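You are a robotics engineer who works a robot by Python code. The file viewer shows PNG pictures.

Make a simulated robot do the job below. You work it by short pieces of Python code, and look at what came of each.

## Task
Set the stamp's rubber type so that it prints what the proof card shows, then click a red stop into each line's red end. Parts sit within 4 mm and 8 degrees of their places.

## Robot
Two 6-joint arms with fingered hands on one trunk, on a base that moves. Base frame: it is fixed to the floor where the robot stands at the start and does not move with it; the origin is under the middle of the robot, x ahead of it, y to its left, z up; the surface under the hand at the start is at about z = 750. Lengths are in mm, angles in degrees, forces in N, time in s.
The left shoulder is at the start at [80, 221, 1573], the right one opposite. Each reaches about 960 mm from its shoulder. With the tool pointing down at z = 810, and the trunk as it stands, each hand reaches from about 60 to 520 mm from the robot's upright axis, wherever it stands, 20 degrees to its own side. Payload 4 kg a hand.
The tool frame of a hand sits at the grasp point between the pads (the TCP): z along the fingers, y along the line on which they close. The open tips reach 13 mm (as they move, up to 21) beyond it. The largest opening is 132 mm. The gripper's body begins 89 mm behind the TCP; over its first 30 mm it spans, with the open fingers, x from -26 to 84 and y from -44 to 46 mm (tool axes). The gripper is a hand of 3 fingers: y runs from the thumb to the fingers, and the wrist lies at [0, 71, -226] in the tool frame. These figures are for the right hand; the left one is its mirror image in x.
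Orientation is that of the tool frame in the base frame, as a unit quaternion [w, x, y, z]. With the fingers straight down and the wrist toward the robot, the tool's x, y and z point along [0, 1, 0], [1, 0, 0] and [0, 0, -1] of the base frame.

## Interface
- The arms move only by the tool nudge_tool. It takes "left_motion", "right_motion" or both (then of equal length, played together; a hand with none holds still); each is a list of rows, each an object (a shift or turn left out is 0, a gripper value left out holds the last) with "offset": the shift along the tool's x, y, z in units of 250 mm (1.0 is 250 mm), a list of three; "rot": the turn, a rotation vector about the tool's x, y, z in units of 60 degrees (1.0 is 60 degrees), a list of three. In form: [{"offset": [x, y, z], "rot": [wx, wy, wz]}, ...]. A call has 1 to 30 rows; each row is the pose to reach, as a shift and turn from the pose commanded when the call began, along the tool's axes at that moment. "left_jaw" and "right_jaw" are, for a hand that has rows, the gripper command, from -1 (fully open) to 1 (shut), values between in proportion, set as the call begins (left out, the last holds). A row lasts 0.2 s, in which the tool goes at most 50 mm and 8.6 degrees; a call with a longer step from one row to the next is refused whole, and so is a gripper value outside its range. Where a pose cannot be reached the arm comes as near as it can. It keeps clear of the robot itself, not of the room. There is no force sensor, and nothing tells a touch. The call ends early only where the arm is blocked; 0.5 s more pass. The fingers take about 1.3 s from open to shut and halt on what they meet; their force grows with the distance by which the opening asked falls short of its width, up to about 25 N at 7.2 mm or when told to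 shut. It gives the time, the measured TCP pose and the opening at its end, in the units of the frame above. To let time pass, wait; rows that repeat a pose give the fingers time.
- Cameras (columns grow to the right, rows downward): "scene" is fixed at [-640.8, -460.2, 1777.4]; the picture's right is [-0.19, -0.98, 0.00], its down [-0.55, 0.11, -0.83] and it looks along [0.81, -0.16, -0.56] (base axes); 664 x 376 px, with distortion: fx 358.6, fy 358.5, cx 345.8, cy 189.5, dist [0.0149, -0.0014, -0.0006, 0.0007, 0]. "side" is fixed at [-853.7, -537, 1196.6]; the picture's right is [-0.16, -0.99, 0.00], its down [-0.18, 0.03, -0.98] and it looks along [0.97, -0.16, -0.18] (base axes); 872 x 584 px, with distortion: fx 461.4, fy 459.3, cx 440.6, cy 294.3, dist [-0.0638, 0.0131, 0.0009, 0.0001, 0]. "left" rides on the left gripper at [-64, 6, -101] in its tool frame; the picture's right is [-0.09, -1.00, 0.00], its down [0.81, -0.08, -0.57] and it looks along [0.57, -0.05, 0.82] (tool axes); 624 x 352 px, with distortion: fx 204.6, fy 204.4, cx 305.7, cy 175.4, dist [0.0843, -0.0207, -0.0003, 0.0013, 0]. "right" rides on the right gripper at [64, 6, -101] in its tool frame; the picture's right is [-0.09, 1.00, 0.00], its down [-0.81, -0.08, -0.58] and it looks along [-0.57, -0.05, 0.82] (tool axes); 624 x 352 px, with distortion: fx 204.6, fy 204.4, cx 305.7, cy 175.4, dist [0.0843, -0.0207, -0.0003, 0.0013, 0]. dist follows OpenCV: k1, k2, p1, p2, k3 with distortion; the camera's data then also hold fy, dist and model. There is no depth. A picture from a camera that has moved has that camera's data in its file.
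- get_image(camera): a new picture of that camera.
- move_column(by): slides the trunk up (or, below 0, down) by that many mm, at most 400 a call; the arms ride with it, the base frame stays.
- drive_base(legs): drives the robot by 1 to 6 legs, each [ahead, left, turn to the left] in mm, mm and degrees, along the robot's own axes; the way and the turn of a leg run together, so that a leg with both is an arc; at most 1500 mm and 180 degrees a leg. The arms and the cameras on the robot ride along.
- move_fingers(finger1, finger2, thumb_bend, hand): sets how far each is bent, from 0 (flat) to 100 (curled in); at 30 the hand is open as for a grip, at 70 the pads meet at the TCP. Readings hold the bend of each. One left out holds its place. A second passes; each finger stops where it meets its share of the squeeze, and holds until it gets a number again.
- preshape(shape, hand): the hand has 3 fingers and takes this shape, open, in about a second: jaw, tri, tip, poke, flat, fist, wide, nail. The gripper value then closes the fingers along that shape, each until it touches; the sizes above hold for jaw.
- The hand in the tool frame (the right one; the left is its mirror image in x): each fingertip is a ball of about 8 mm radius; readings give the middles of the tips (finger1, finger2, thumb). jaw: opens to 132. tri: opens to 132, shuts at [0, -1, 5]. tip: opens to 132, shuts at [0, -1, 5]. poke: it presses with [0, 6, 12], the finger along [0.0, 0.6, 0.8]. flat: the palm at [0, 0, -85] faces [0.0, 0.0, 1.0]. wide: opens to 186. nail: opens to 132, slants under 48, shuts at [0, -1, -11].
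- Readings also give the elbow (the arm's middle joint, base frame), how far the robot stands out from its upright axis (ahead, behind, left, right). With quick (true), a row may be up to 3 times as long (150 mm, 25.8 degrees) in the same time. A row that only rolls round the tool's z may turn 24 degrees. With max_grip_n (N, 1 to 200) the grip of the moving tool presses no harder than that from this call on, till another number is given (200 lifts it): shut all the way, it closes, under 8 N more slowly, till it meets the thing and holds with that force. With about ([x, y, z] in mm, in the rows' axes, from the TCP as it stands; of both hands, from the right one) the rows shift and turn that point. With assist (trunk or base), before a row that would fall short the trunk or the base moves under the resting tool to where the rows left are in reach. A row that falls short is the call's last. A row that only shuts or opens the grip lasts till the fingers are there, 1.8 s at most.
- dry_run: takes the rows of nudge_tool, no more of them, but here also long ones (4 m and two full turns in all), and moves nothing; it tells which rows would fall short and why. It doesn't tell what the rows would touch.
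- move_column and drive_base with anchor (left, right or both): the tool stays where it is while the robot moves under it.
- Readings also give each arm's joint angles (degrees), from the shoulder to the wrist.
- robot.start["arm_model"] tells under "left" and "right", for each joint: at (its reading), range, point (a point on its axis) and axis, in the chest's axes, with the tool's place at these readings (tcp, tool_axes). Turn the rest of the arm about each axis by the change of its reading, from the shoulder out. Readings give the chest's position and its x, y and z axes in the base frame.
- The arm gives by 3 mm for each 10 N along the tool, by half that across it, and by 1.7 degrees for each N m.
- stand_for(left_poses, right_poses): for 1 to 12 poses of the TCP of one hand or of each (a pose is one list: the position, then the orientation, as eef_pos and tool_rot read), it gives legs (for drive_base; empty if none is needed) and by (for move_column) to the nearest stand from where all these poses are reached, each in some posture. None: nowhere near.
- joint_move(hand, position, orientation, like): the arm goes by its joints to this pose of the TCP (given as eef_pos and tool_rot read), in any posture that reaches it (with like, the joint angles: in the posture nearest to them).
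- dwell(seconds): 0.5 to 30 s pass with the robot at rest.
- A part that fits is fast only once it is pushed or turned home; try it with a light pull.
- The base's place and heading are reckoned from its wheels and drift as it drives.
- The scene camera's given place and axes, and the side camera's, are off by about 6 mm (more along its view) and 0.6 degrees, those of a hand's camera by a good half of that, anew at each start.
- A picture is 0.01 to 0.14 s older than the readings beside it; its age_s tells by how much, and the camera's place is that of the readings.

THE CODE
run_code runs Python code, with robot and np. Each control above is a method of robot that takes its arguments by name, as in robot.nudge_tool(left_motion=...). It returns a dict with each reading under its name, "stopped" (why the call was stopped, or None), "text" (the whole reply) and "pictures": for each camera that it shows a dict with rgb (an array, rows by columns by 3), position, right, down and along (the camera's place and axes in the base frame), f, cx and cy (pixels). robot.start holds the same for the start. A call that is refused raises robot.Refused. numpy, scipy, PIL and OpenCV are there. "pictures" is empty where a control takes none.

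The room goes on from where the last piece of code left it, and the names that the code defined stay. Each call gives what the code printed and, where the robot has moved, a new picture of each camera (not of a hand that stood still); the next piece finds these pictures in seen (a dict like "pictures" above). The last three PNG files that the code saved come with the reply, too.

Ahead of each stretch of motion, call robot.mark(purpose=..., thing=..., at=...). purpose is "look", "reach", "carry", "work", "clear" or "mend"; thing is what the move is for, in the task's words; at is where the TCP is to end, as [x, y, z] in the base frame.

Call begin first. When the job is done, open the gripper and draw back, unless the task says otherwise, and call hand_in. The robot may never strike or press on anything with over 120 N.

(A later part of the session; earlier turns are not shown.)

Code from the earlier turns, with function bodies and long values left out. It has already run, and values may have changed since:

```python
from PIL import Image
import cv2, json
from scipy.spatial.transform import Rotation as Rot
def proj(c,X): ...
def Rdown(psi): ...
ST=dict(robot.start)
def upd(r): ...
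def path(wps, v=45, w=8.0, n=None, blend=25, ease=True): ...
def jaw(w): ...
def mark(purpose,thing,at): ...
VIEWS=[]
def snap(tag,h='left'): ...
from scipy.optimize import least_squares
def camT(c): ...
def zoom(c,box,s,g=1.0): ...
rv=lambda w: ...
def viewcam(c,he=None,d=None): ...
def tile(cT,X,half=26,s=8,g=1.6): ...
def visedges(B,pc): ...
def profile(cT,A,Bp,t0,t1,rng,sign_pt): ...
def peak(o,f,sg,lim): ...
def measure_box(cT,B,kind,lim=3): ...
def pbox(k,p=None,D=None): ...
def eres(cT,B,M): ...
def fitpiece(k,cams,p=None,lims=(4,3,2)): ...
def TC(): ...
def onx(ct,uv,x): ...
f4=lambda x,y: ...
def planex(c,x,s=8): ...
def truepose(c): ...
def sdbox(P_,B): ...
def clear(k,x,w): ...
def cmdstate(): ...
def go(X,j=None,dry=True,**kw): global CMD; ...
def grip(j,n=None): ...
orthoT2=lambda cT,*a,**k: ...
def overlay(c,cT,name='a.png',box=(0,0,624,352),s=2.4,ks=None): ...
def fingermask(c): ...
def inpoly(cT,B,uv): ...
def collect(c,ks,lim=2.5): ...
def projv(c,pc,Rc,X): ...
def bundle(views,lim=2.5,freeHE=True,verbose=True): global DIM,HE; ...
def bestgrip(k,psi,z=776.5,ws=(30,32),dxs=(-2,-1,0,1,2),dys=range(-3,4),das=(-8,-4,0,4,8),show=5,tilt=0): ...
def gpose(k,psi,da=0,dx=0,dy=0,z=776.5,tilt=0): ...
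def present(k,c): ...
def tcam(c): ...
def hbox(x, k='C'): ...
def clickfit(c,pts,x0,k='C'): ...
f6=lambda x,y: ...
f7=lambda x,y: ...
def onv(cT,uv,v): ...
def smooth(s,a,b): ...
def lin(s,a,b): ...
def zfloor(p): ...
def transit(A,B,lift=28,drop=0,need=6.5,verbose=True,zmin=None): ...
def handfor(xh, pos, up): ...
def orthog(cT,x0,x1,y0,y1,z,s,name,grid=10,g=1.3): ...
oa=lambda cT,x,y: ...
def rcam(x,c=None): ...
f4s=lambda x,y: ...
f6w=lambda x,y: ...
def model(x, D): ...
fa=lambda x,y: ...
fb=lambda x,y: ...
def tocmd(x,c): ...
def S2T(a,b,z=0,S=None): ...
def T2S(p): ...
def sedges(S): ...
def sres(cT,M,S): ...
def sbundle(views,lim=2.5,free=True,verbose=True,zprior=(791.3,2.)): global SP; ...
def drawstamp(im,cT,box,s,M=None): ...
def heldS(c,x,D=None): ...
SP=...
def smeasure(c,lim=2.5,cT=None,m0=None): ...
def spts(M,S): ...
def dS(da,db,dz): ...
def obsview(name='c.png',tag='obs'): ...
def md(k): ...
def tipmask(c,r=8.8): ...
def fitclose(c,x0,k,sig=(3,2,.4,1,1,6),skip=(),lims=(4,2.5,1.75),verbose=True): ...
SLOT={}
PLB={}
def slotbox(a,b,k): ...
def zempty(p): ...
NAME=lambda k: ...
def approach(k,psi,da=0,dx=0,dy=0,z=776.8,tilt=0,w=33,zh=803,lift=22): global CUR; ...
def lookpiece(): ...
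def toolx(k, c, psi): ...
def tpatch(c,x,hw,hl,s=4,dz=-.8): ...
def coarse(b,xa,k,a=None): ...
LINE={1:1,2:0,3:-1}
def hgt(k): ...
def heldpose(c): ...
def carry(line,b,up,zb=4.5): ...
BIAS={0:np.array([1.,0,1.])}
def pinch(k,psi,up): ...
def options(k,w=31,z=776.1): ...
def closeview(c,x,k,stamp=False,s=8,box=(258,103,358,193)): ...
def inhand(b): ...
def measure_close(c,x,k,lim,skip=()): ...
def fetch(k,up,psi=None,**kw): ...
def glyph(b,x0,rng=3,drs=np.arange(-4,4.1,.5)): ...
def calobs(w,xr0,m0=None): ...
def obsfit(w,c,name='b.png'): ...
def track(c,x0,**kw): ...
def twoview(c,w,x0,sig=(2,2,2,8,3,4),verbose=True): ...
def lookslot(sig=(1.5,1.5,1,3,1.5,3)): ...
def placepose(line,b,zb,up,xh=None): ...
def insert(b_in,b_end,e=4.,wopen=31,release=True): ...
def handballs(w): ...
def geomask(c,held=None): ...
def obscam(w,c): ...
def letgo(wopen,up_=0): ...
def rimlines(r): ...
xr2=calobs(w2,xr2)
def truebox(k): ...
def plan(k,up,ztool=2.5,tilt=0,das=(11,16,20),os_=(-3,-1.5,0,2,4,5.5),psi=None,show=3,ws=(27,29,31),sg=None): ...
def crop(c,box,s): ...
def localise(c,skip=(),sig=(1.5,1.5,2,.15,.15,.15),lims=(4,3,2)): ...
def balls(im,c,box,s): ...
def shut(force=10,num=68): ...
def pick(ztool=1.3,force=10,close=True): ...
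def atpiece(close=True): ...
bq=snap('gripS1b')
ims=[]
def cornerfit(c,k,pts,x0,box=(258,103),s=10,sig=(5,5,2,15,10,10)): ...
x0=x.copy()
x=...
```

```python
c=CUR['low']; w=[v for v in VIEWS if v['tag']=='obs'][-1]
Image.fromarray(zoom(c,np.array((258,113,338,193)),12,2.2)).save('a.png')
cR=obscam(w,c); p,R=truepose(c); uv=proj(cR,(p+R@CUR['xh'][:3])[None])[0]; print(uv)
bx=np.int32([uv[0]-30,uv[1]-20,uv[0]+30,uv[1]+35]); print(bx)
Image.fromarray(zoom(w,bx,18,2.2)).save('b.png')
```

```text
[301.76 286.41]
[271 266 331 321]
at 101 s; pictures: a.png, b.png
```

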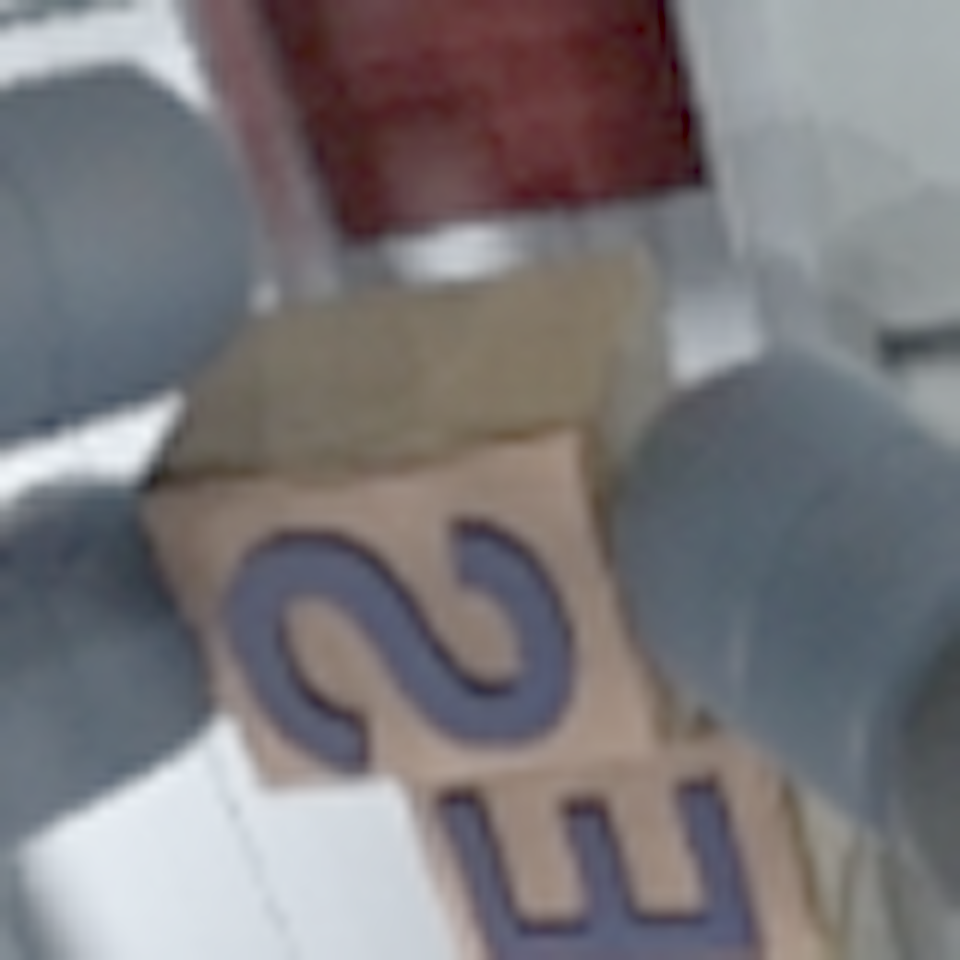

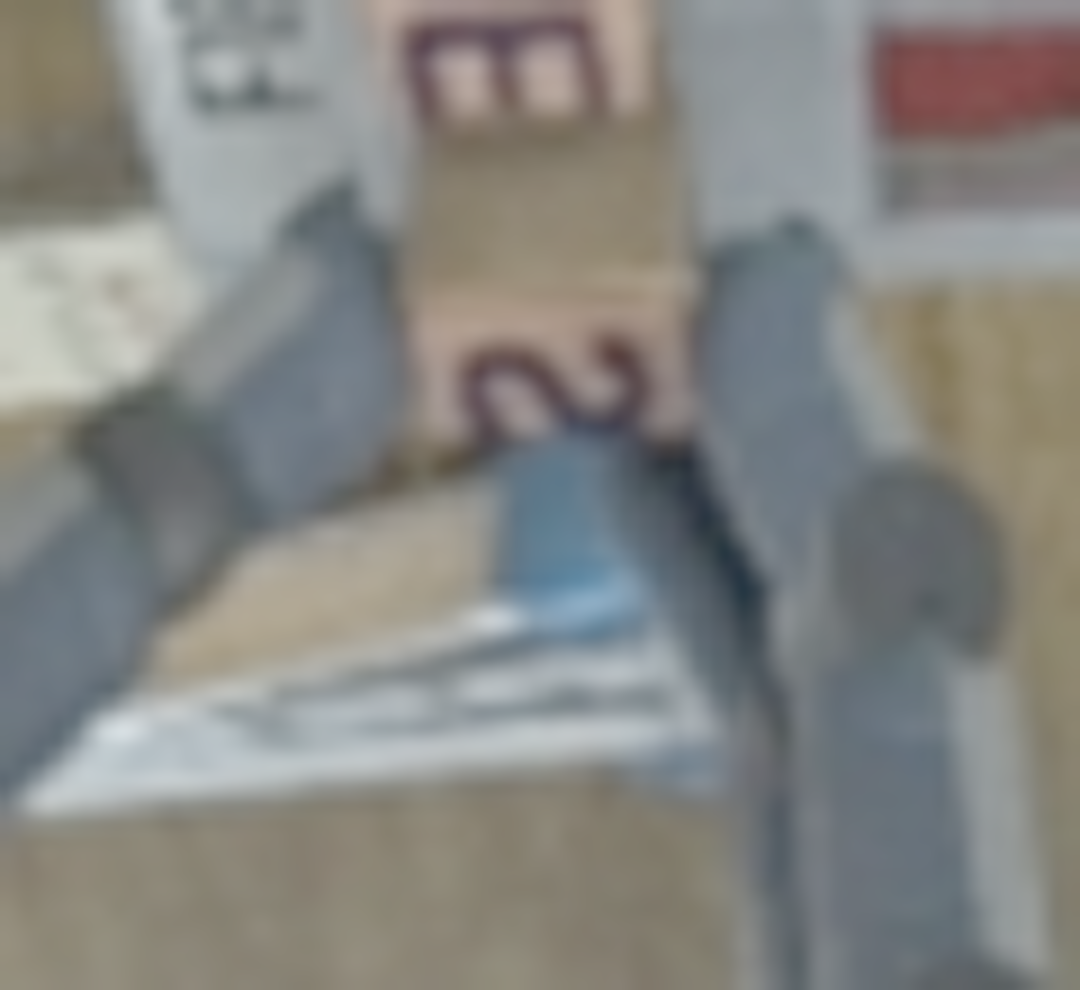

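```python
def jointfit(c,cR,k,pts,lines,x0,boxL,sL,boxR,sR,sig=(3,3,.8,15,10,10)):
    idx=list(pts); uv=np.array([pts[i] for i in idx])/sL+np.array(boxL[:2])-.5; ct=tcam(c); p,R=truepose(c)
    def f(x):
        Pm=model(x,md(k)); Q=proj(cR,p+Pm@R.T); e=[]
        for (i,j),q in lines:
            q=np.array(q)/sR+np.array(boxR[:2])-.5; d=Q[j]-Q[i]; n=np.array([-d[1],d[0]])/np.linalg.norm(d); e.append((q-Q[i])@n/.35)
        return np.r_[((proj(ct,Pm[idx])-uv)/.4).ravel(),e,(x-x0)/np.array(sig)]
    s_=least_squares(f,x0); print(s_.x.round(2),s_.fun.round(1)); return s_.x
x=jointfit(c,cR,'S1',{2:(643,250),1:(255,315),10:(573,428),11:(655,752),8:(262,787),9:(143,495),6:(590,420)},[((0,4),(695,270)),((0,4),(682,150)),((3,7),(403,285)),((3,7),(420,160)),((8,11),(550,305))],CUR['xh'],(258,113),12,bx,18)
CUR['xh']=x; foot,ang=heldpose(c); print(foot-[SP['pitch'],0,0],ang)
Image.fromarray(closeview(c,x,'S1',True,s=7,box=(215,85,405,215))).save('a.png'); obsfit(w,c)
```

```text
[  7.16   7.88   4.01  12.38  -1.73 -19.8 ] [ 1.8  0.3 -2.3 -1.  -0.5  1.7  2.1  2.5  0.8  1.4 -0.6 -1.5 -0.9 -2.8 -0.4  0.4  1.8 -0.9 -0.9  0.2 -0.   1.5  0.2  0.3 -0.1]
[-1.98 45.54  4.68] [-179.51    0.97    2.32]
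at 101 s; pictures: a.png, b.png
```

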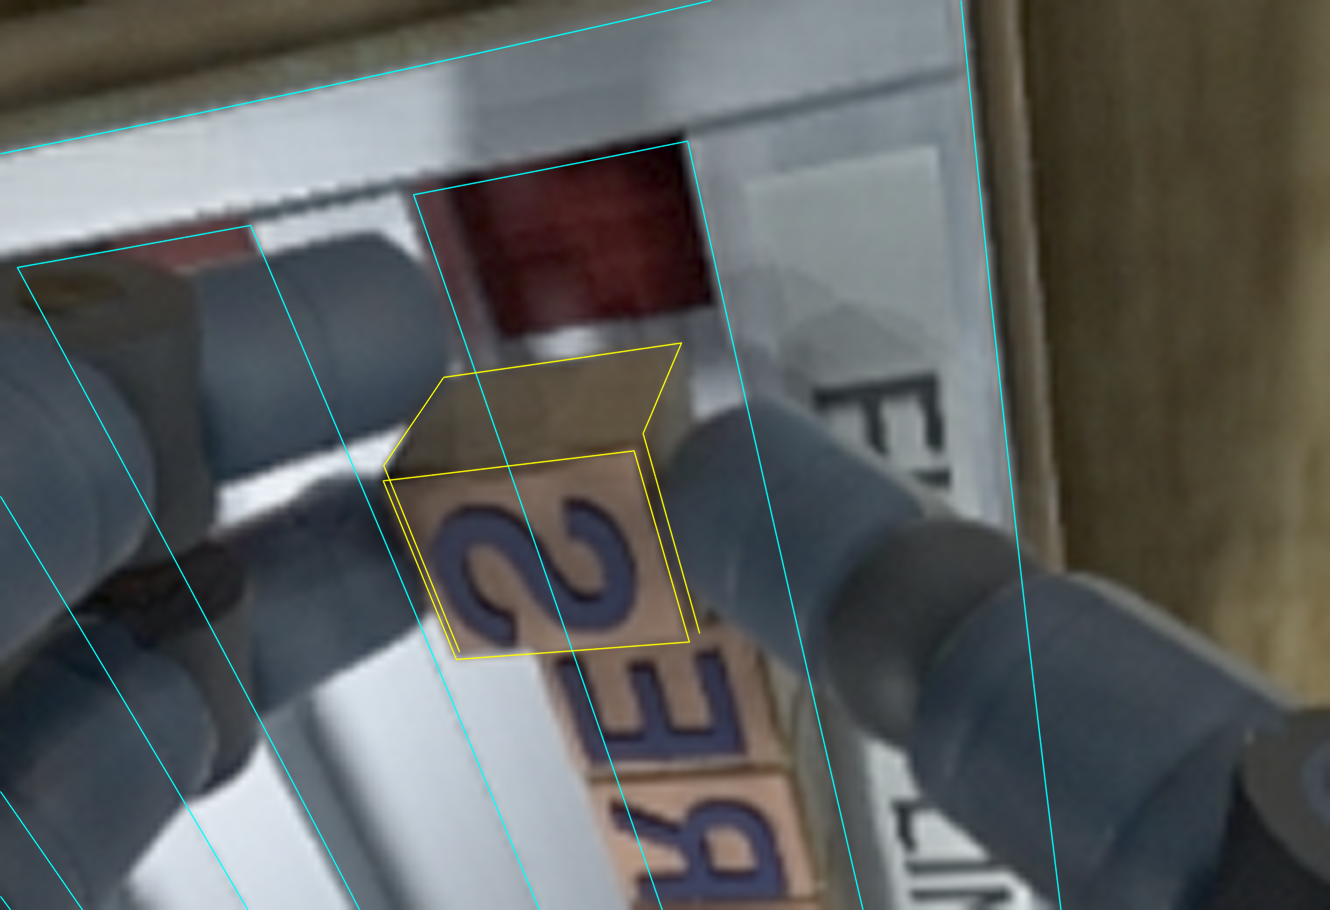

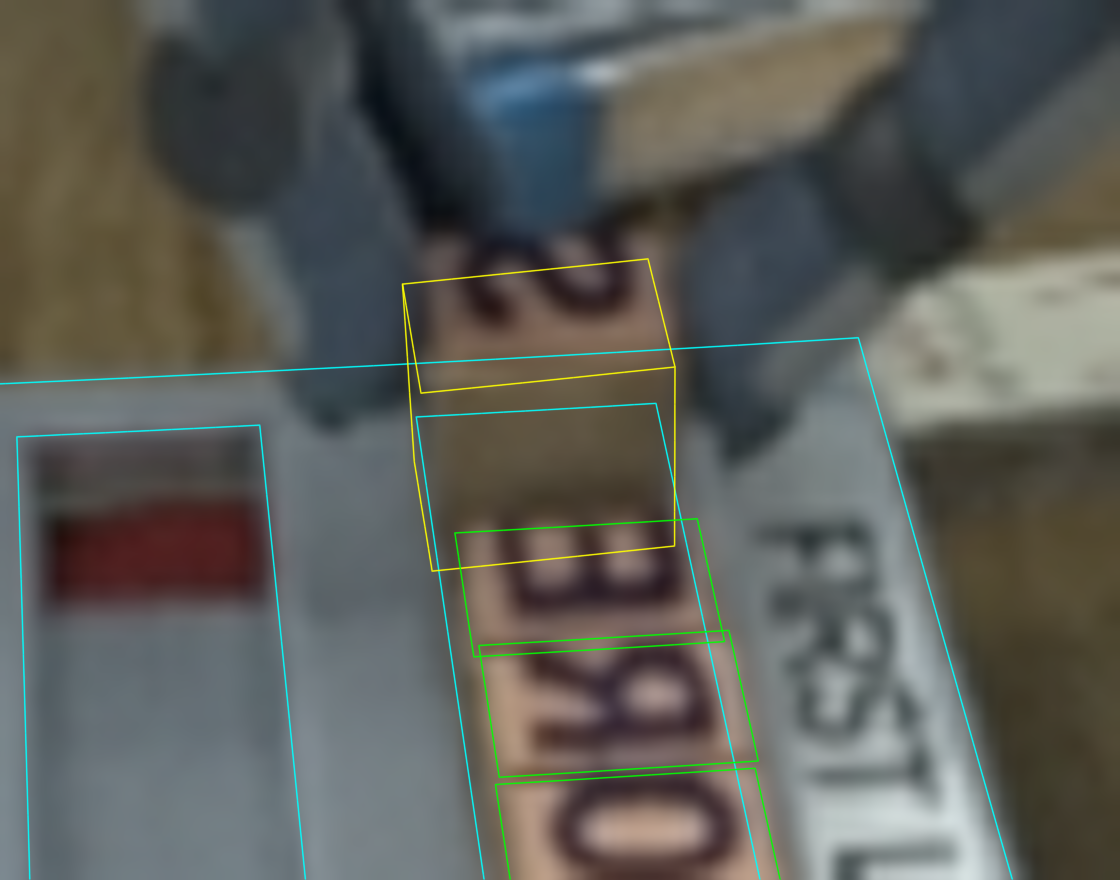

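```python
CUR['xh']=np.array([6.75,7.9,3.1,11.3,-3.2,-19.1]); print(heldpose(c))
insert(43,39.8,e=2.6,wopen=33)
```

```text
(array([39.89, 46.45,  5.54]), array([-180.34,   -0.6 ,    1.52]))
t 102.0 rows 5 margin 51 read-cmd [ 0.7  0.4  2.1 -0.  -0.1 -0. ] open 20.7 chest 1538.3
glyph 0.91 [  6.75   7.9    3.1   11.3   -3.2  -18.86]
two-view [  6.63   7.9    2.88   9.35  -3.25 -18.79  -0.63  -0.07] misfit 0.33 0.4
slip [-0.1  0.  -0.2 -1.9 -0.   0.3] foot [-0.44 40.19 -1.1 ] angles [-0.62 -0.32 -1.89]
t 103.6 open 39.3 [[-11.9, 25.1, 5.1], [11.9, 25.2, 5.1], [-0.1, -32.4, 4.1]] [60.0, 60.0, 56.0]
glyph 0.85 [  5.65   7.91   8.39  11.16  -3.2  -16.66]
two-view [  5.42   7.8    7.92  10.52  -6.01 -17.08  -0.46  -0.33] misfit 0.35 0.32
set at a,b,top [-0.38 40.75 12.74] angles [-2.52 -2.62 -0.18]
at 104 s; pictures: scene, left, side, c.png, a.png
```

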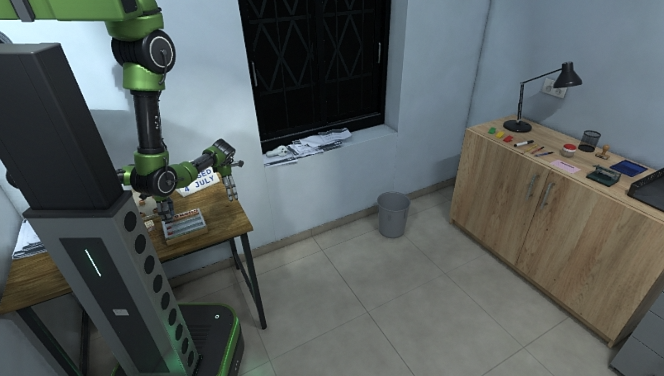

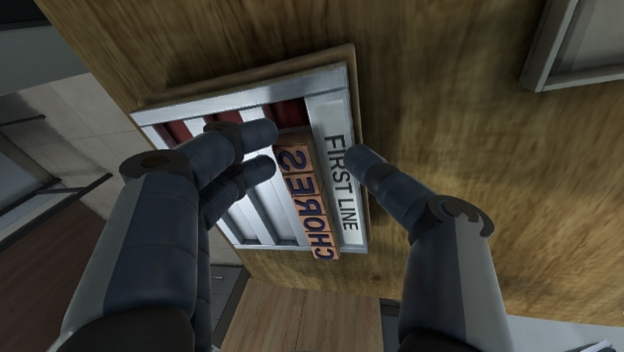

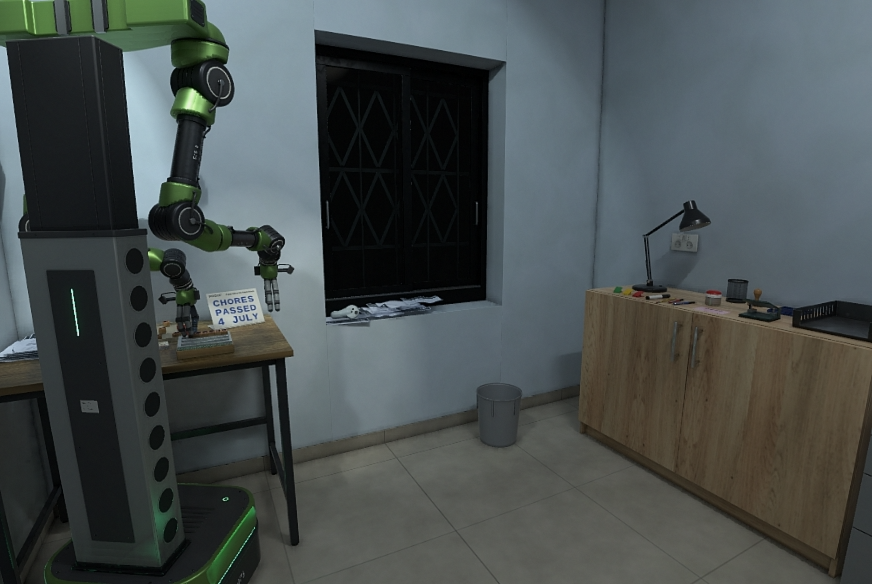

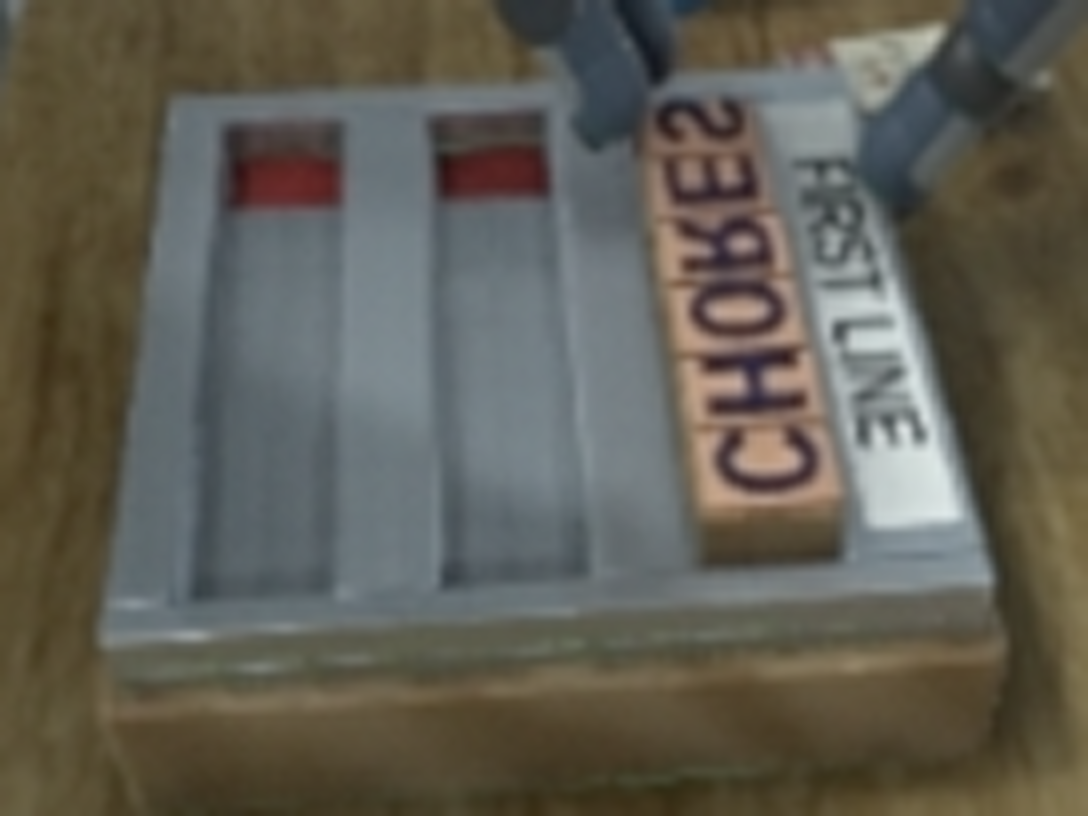

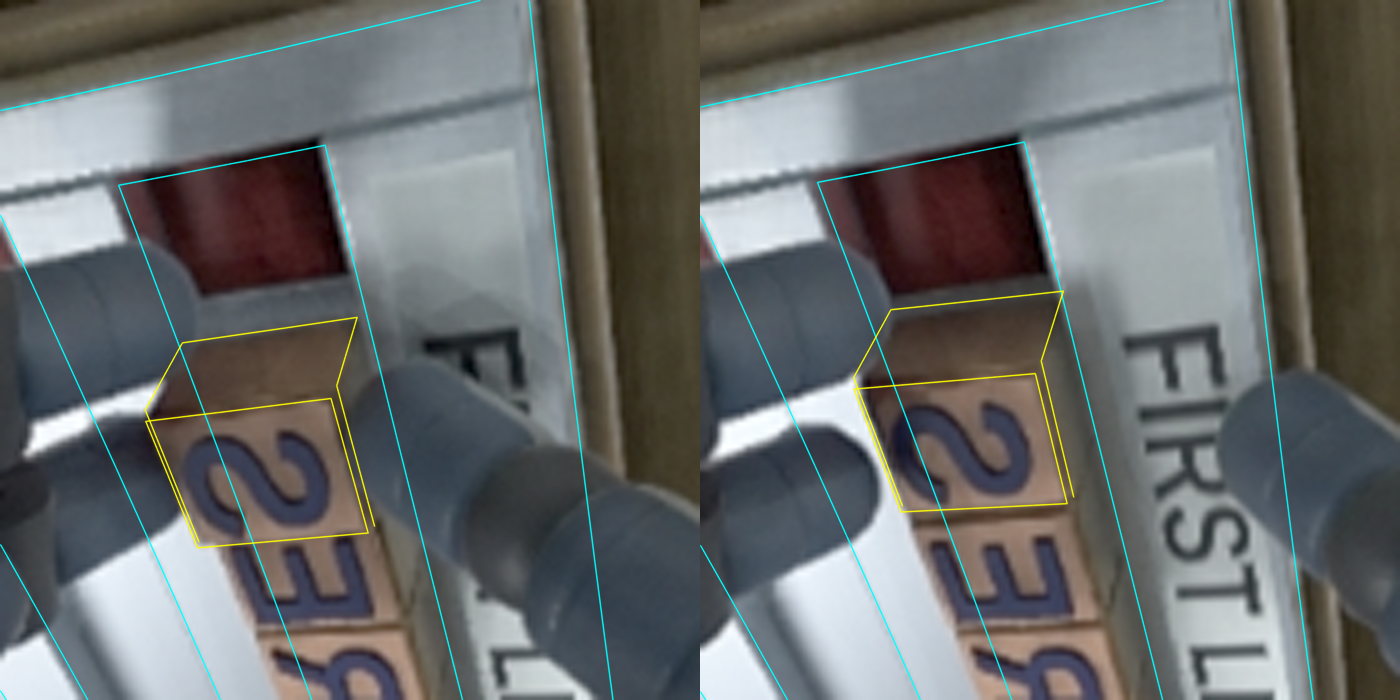

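```python
def shut(force=10,num=68,th=65):
    f='finger2' if CUR['da']<0 else 'finger1'; kw={f:num,'thumb_bend':th}
    if CUR.get('idle'): kw['finger1' if f=='finger2' else 'finger2']=CUR['idle']
    upd(robot.move_fingers(hand='left',**kw)); print('t',ST['clock'],ST['left_fingertips'],ST['left_bend'])
    return inhand(snap('grip'+CUR['k']))
def approach(k,psi,da=0,dx=0,dy=0,z=776.8,tilt=0,w=33,zh=803,lift=22,j=None):
    global CUR
    CUR=dict(k=k,psi=psi,da=da,dx=dx,dy=dy,z=z,tilt=tilt,w=w)
    G=gpose(k,psi,da,dx,dy,z,tilt); Hh=G.copy(); Hh[2]=zh
    mark('reach',NAME(k),G)
    go(transit(cmdstate(),Hh,lift=lift,zmin=zempty),j=j)
    return lookpiece()
def pick(ztool=1.3,force=10,close=True):
    k=CUR['k']; c=CUR['view']; assert CUR['ok']
    G=gpose(k,CUR['psi'],CUR['da'],CUR['dx'],CUR['dy'],pbox(k)[4,2]+ztool,CUR['tilt']); print('clearance',clear(k,G,CUR['w']))
    Gc=tocmd(G,c); s0=cmdstate(); mid=Gc.copy(); mid[2]=s0[2]-9
    go(path([s0,np.r_[mid,12],np.r_[Gc,10]]),j=jaw(CUR['w'])); CUR['G']=G
    return atpiece(close)
def tipy(x,xt,side,g):
    # tool y at which a tip at tool x=xt stands g off the piece's face (side +1 fingers, -1 thumb)
    n=rv(x[3:])@[0,side,0]; r_=8 if side>0 else 8.7; d=md(CUR['k'])[1]/2+r_+g
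    return x[1]+(d-n[0]*(xt-x[0])-n[2]*(4.5-x[2]))/n[1]
def letgo(wopen=None,up_=0,gf=None):
    k=CUR['k']; ln,up=CUR['line'],CUR['up']
    mark('clear',NAME(k),cmdstate()+[0,0,22,0,0,0])
    x=CUR['xh']; f='finger2' if CUR['da']<0 else 'finger1'; tight=1.0 if ln>1 else 2.5
    g1,g2=gf or ((3,tight) if up!=0 else (tight,3))
    yf=tipy(x,12 if f=='finger2' else -12,1,g1); yt=tipy(x,0,-1,g2)
    kw={f:round(float(60+(24.6-yf)/1.66),1),'thumb_bend':round(float(60+(yt+24.6)/1.77),1)}; print('release',kw,round(yf,1),round(yt,1))
    upd(robot.move_fingers(hand='left',**kw)); print('t',ST['clock'],ST['left_fingertips'],ST['left_bend'])
    r=snap('rel'+k); viewcam(r); r['held']=CUR['in']['held']; r['placed']=CUR['in']['placed']; sbundle([r],2.5,free=False,verbose=False)
    p,R=truepose(r); top=S2T(LINE[ln]*SP['pitch'],CUR['bfinal'],hgt(k)-SP['dep']-.4); x0=np.r_[R.T@(top-p),np.degrees(Rot.from_matrix(R.T@Rdown(up+SP['yaw'])).as_rotvec())]
    x=track(r,x0,sig=(2,1.5,.5,1,1,3),skip=('bot',),lims=(3,2)); CUR['xh']=x
    if k[0] not in 'rs': x=twoview(r,snap('obs','right'),x,(2,2,2,5,3,3))
    CUR['xh']=x; q=T2S(p+R@x[:3]); print('set at a,b,top',q-[LINE[ln]*SP['pitch'],0,0],'angles',heldpose(r)[1]-[up,0,0])
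    SLOT[k]=(q[0],q[1]); PLB[k]=slotbox(q[0],q[1],k); CUR['rel']=r
    return closeview(r,x,k,True,s=5,box=(240,70,380,210))
BIAS[-180]=np.array([.3,-1.,.6])
fetch('P',-180,da=-19,dx=-6.2,dy=-1.0,w=31,ztool=1.0)
```

```text
planned [ 951.32  -28.22  775.55 -140.98    0.      0.  ] ('r1', 2.5)
transit (0, 1, 0, 0) margin 46.4 wall 179 rows 10
t 106.6 rows 10 margin 46 read-cmd [ 0.5 -0.3  2.3  0.1 -0.2 -0.1] open 32.9 chest 1538.3
P moved [ 0.3 -0.1 -1.4] n 13 rms 0.39 true-cmd [ 0.9 -0.9  1.8] d [ 0.34 -0.33 -0.44 -0.03 -0.04 -0.05]
clearance ('r1', 3.4)
t 107.8 rows 4 margin 47 read-cmd [ 0.  -0.2  1.7  0.4 -0.2 -0.1] open 30.8 chest 1538.3
{'S2': 11, 'A': 14, 'D': 9, '4': 5, 'Y': 11, 'r1': 11, 'r2': 16, 'F': 15, '7': 11, 'B': 12} d [ 0.11  0.03 -0.09  0.07 -0.07  0.03] p0 [950.7 -28.2 775. ] true [950.8 -28.1 774.9] sd [0.08 0.07 0.09 0.07 0.06 0.03]
in hand [  6.75  -1.61   0.34  -0.01   0.01 -18.9 ] n 31 rms 0.17
too high by -0.7
t 109.2 [[-11.6, 24.3, 4.8], [11.8, 18.6, 7.3], [-0.2, -17.2, 4.1]] [61.0, 63.0, 66.0]
coarse 0.99 [  7.     0.44   0.34  -0.01   0.01 -20.9 ]
in hand [  6.79   0.36   0.08   0.31  -0.08 -20.64] n 29 rms 0.2
at 109 s; pictures: scene, left, side, a.png
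```

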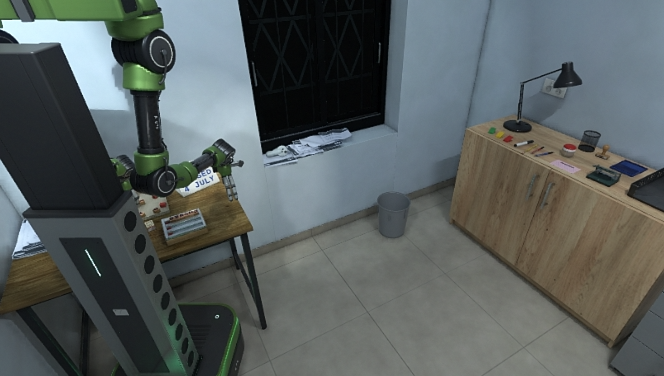

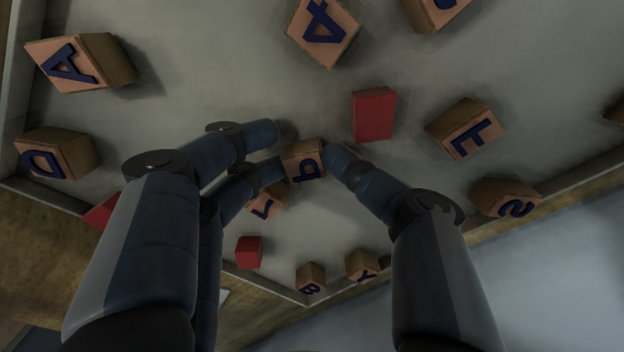

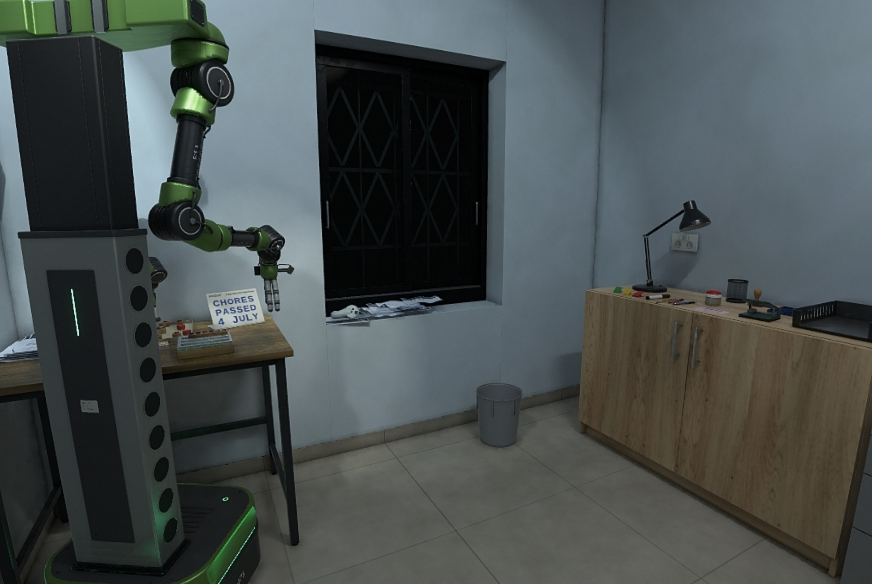

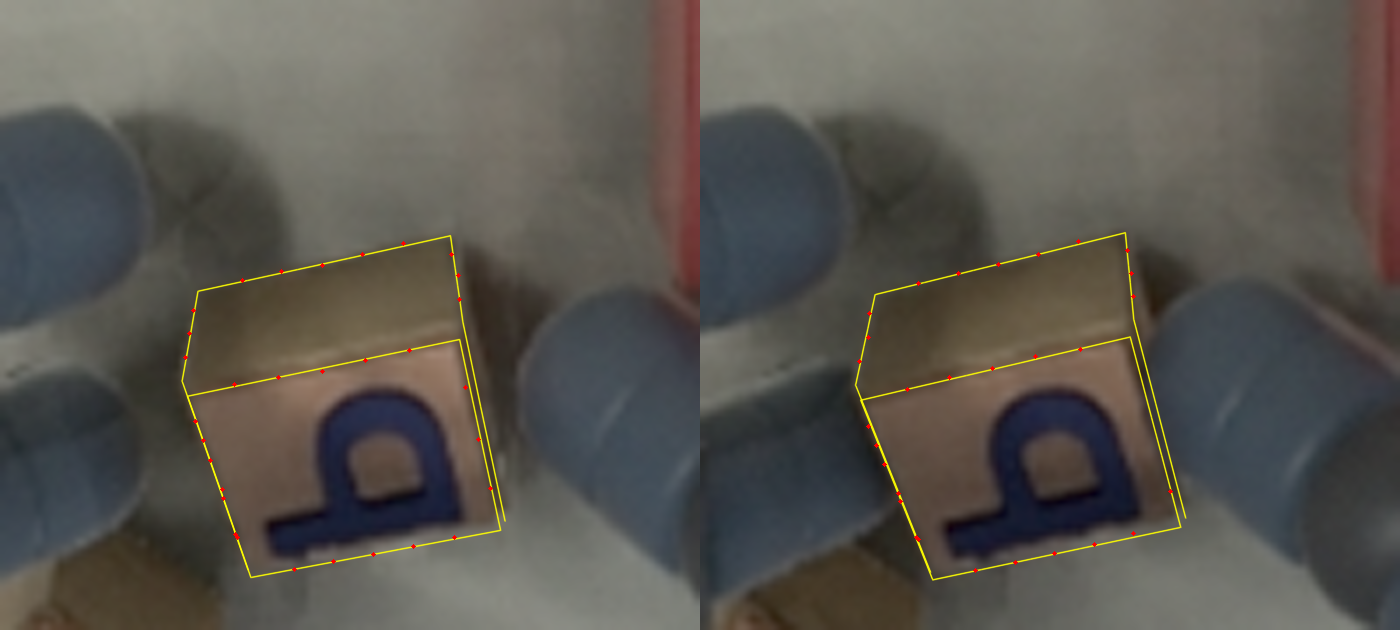

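```python
carry(2,-57,-180,zb=5); print(CUR['low']['tips'].tolist(),CUR['low']['bend'])
```

```text
transit (0, 1, 0, 0) margin 36.6 wall 181 rows 14
t 112.5 rows 14 margin 36 read-cmd [-0.6 -0.4  1.7  0.4  0.   0.1] open 26.8 chest 1538.2
Traceback (most recent call last):
  File "code40", line 55, in sbundle
    s_=least_squares(res,x0); SP=dict(zip(ks,map(float,s_.x[:nk])))
  File "code40", line 54, in res
    return np.concatenate([sres(viewcam(c,None,d[i]),M,S) for i,(c,M) in enumerate(zip(views,Ms))]+[(d/[.55,.55,.55,.1,.1,.1]).ravel(),(x[:nk]-x0[:nk])*(.2 if free else 1000),[(S['z']-zprior[0])/zprior[1]]])
                           ~~~~^^^^^^^^^^^^^^^^^^^^^^^^^^
  File "code40", line 47, in sres
    e=((proj(cT,spts(M,S))-M[:,4:6])*M[:,2:4]).sum(1)*M[:,6]/.5; return np.sign(e)*np.sqrt(4*np.log1p(e*e/4))
                ~~~~^^^^^
  File "code41", line 24, in spts
    E=np.array([e[:4] for e in sedges(S)])[M[:,0].astype(int)]; t=M[:,1]; return S2T(E[:,0]+(E[:,2]-E[:,0])*t,E[:,1]+(E[:,3]-E[:,1])*t,-S['dep']*M[:,7],S)
                                           ~^^^^^
IndexError: too many indices for array: array is 1-dimensional, but 2 were indexed
at 112 s; pictures: scene, left, side
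```

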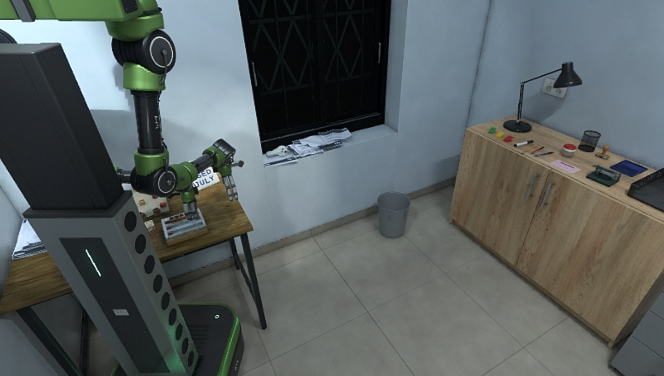

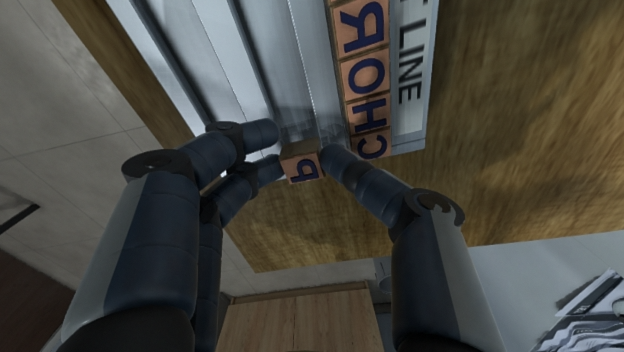

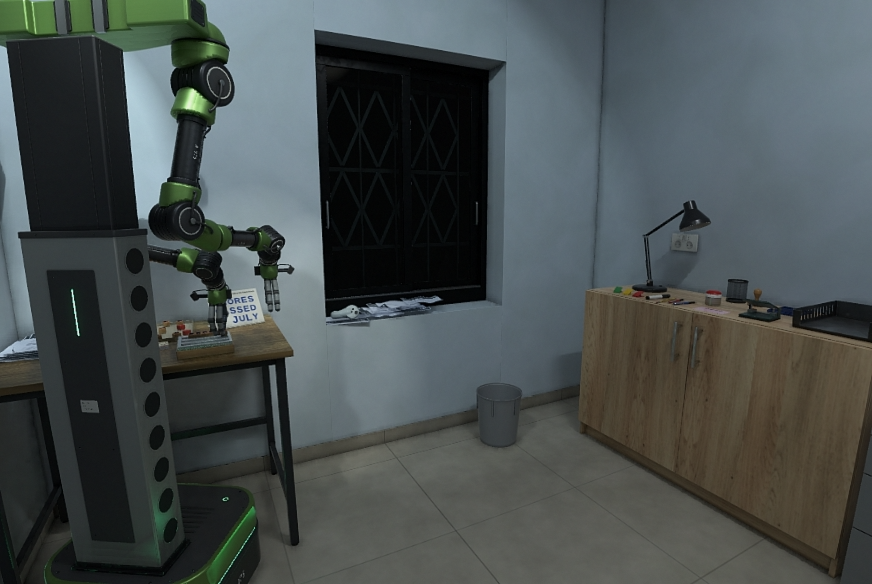

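```python
c=[v for v in VIEWS if v['tag']=='lowP'][-1]; print(c.get('d'))
box=np.array((130,0,470,230)); im=zoom(c,box,4,1.3); im2=im.copy(); drawstamp(im2,viewcam(c),box,4); Image.fromarray(im2).save('a.png'); Image.fromarray(im).save('b.png')
```

```text
None
at 112 s; pictures: a.png, b.png
```

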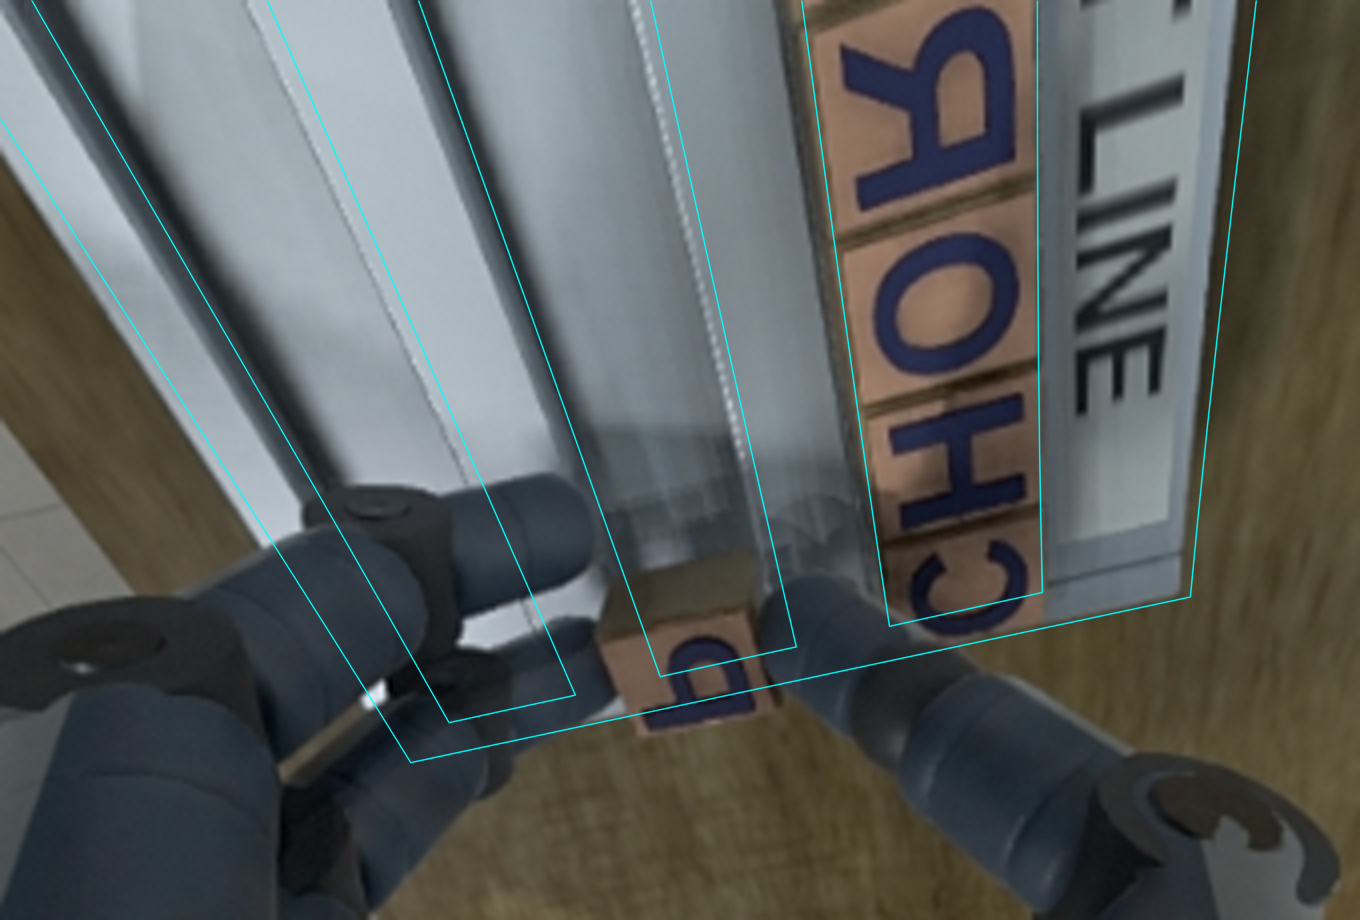

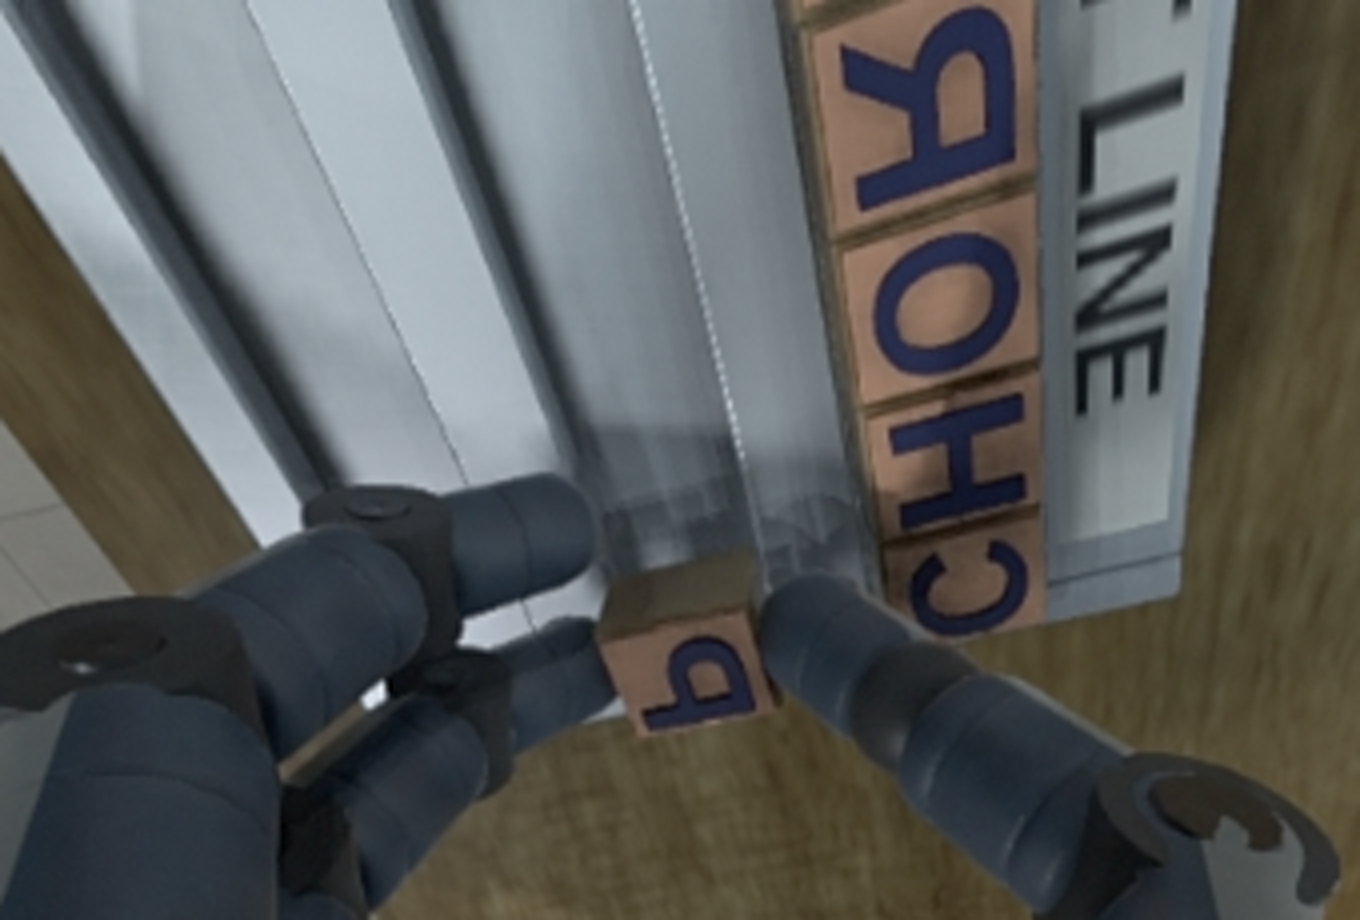

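```python
obs=[v for v in VIEWS if v['hand']=='right' and v['tag']=='obs']; w=snap('obs','right')
def shift(a,b,box):
    A=cv2.resize(np.asarray(a['rgb'])[box[1]:box[3],box[0]:box[2]].mean(2).astype(np.float32),None,fx=8,fy=8,interpolation=cv2.INTER_CUBIC); B=cv2.resize(np.asarray(b['rgb'])[box[1]-5:box[3]+5,box[0]-5:box[2]+5].mean(2).astype(np.float32),None,fx=8,fy=8,interpolation=cv2.INTER_CUBIC)
    R_=cv2.matchTemplate(B,A,cv2.TM_CCOEFF_NORMED); i,j=np.unravel_index(np.argmax(R_),R_.shape); return (j/8-5,i/8-5,round(float(R_[i,j]),2))
cR=rcam(xr2,w); print([proj(cR,S2T(a_,b_,0)[None])[0].round() for a_,b_ in ((SP['aN'],SP['bR']),(SP['aN'],SP['bL']),(SP['aF'],SP['bR']))])
Image.fromarray(crop(w,(200,150,450,352),4)).save('a.png')
q=[np.int32(proj(cR,S2T(a_,b_,0)[None])[0]) for a_,b_ in ((SP['aN'],SP['bR']),(SP['aF'],SP['bR']),(SP['aN'],SP['bL']))]
for i,o in enumerate(obs[-16:]+[w]):
    print(i,[shift(obs[-16],o,(u[0]-9,u[1]-9,u[0]+9,u[1]+9)) for u in q],shift(obs[-16],o,(20,200,140,330)),o['p'].round(1))
```

```text
[array([375., 211.]), array([366., 279.]), array([263., 218.])]
0 [(np.float64(0.0), np.float64(0.0), 1.0), (np.float64(0.0), np.float64(0.0), 1.0), (np.float64(0.0), np.float64(0.0), 1.0)] (np.float64(0.0), np.float64(0.0), 1.0) [ 668.7 -437.5  884.1]
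1 [(np.float64(-0.125), np.float64(0.0), 0.99), (np.float64(-0.125), np.float64(0.0), 0.98), (np.float64(0.0), np.float64(0.0), 1.0)] (np.float64(0.0), np.float64(0.0), 1.0) [ 668.6 -437.5  884.1]
2 [(np.float64(-0.5), np.float64(-0.125), 0.92), (np.float64(-0.375), np.float64(-0.375), 0.98), (np.float64(-0.25), np.float64(-0.125), 0.98)] (np.float64(-0.25), np.float64(-0.375), 0.99) [ 668.4 -437.5  884.3]
3 [(np.float64(0.0), np.float64(0.0), 0.99), (np.float64(0.125), np.float64(-0.125), 0.96), (np.float64(0.0), np.float64(0.0), 1.0)] (np.float64(0.125), np.float64(0.0), 1.0) [ 670.  -438.2  884.4]
4 [(np.float64(-0.125), np.float64(-0.5), 0.9), (np.float64(0.0), np.float64(-0.5), 0.95), (np.float64(0.0), np.float64(-0.25), 0.99)] (np.float64(-0.25), np.float64(-0.375), 0.99) [ 667.9 -436.4  885.6]
5 [(np.float64(-0.625), np.float64(0.0), 0.95), (np.float64(-0.125), np.float64(-0.25), 0.96), (np.float64(-0.25), np.float64(-0.125), 0.99)] (np.float64(0.0), np.float64(-0.25), 0.99) [ 668.9 -438.5  883.6]
6 [(np.float64(-0.5), np.float64(-0.125), 0.95), (np.float64(-0.125), np.float64(-0.25), 0.96), (np.float64(-0.25), np.float64(-0.125), 0.99)] (np.float64(0.0), np.float64(-0.25), 0.99) [ 668.9 -438.5  883.6]
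7 [(np.float64(-0.25), np.float64(-0.125), 0.97), (np.float64(0.0), np.float64(0.0), 0.96), (np.float64(0.0), np.float64(0.0), 0.99)] (np.float64(0.0), np.float64(-0.125), 1.0) [ 669.2 -438.5  883.4]
8 [(np.float64(-0.25), np.float64(0.0), 0.98), (np.float64(0.125), np.float64(0.0), 0.96), (np.float64(0.0), np.float64(0.0), 1.0)] (np.float64(0.0), np.float64(-0.125), 1.0) [ 669.3 -438.5  883.4]
9 [(np.float64(-0.25), np.float64(0.0), 0.98), (np.float64(0.0), np.float64(0.0), 0.96), (np.float64(-0.125), np.float64(0.0), 1.0)] (np.float64(0.0), np.float64(-0.125), 1.0) [ 669.2 -438.5  883.4]
10 [(np.float64(-0.25), np.float64(0.0), 0.98), (np.float64(0.0), np.float64(0.0), 0.96), (np.float64(-0.125), np.float64(0.0), 0.99)] (np.float64(0.0), np.float64(-0.125), 1.0) [ 669.2 -438.5  883.4]
11 [(np.float64(-0.25), np.float64(-0.125), 0.95), (np.float64(0.125), np.float64(-0.125), 0.94), (np.float64(0.0), np.float64(0.0), 0.98)] (np.float64(-0.125), np.float64(-0.125), 0.99) [ 668.  -437.7  883.9]
12 [(np.float64(-0.25), np.float64(0.0), 0.97), (np.float64(0.125), np.float64(-0.125), 0.94), (np.float64(0.0), np.float64(0.0), 1.0)] (np.float64(0.0), np.float64(-0.125), 1.0) [ 668.1 -437.8  883.9]
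13 [(np.float64(-0.25), np.float64(0.0), 0.95), (np.float64(0.375), np.float64(-0.125), 0.94), (np.float64(0.0), np.float64(0.0), 0.99)] (np.float64(0.0), np.float64(-0.125), 1.0) [ 668.2 -437.8  883.9]
14 [(np.float64(-0.25), np.float64(0.0), 0.96), (np.float64(0.25), np.float64(-0.125), 0.94), (np.float64(0.0), np.float64(0.0), 0.99)] (np.float64(0.0), np.float64(-0.125), 1.0) [ 668.2 -437.8  883.9]
15 [(np.float64(0.25), np.float64(0.0), 0.99), (np.float64(0.5), np.float64(0.5), 0.97), (np.float64(-5.0), np.float64(-2.625), 0.29)] (np.float64(0.0), np.float64(0.125), 1.0) [ 668.8 -438.6  883.7]
16 [(np.float64(0.25), np.float64(0.0), 0.98), (np.float64(0.5), np.float64(0.5), 0.97), (np.float64(-5.0), np.float64(-2.625), 0.29)] (np.float64(0.0), np.float64(0.125), 1.0) [ 668.8 -438.6  883.7]
at 112 s; pictures: a.png
```

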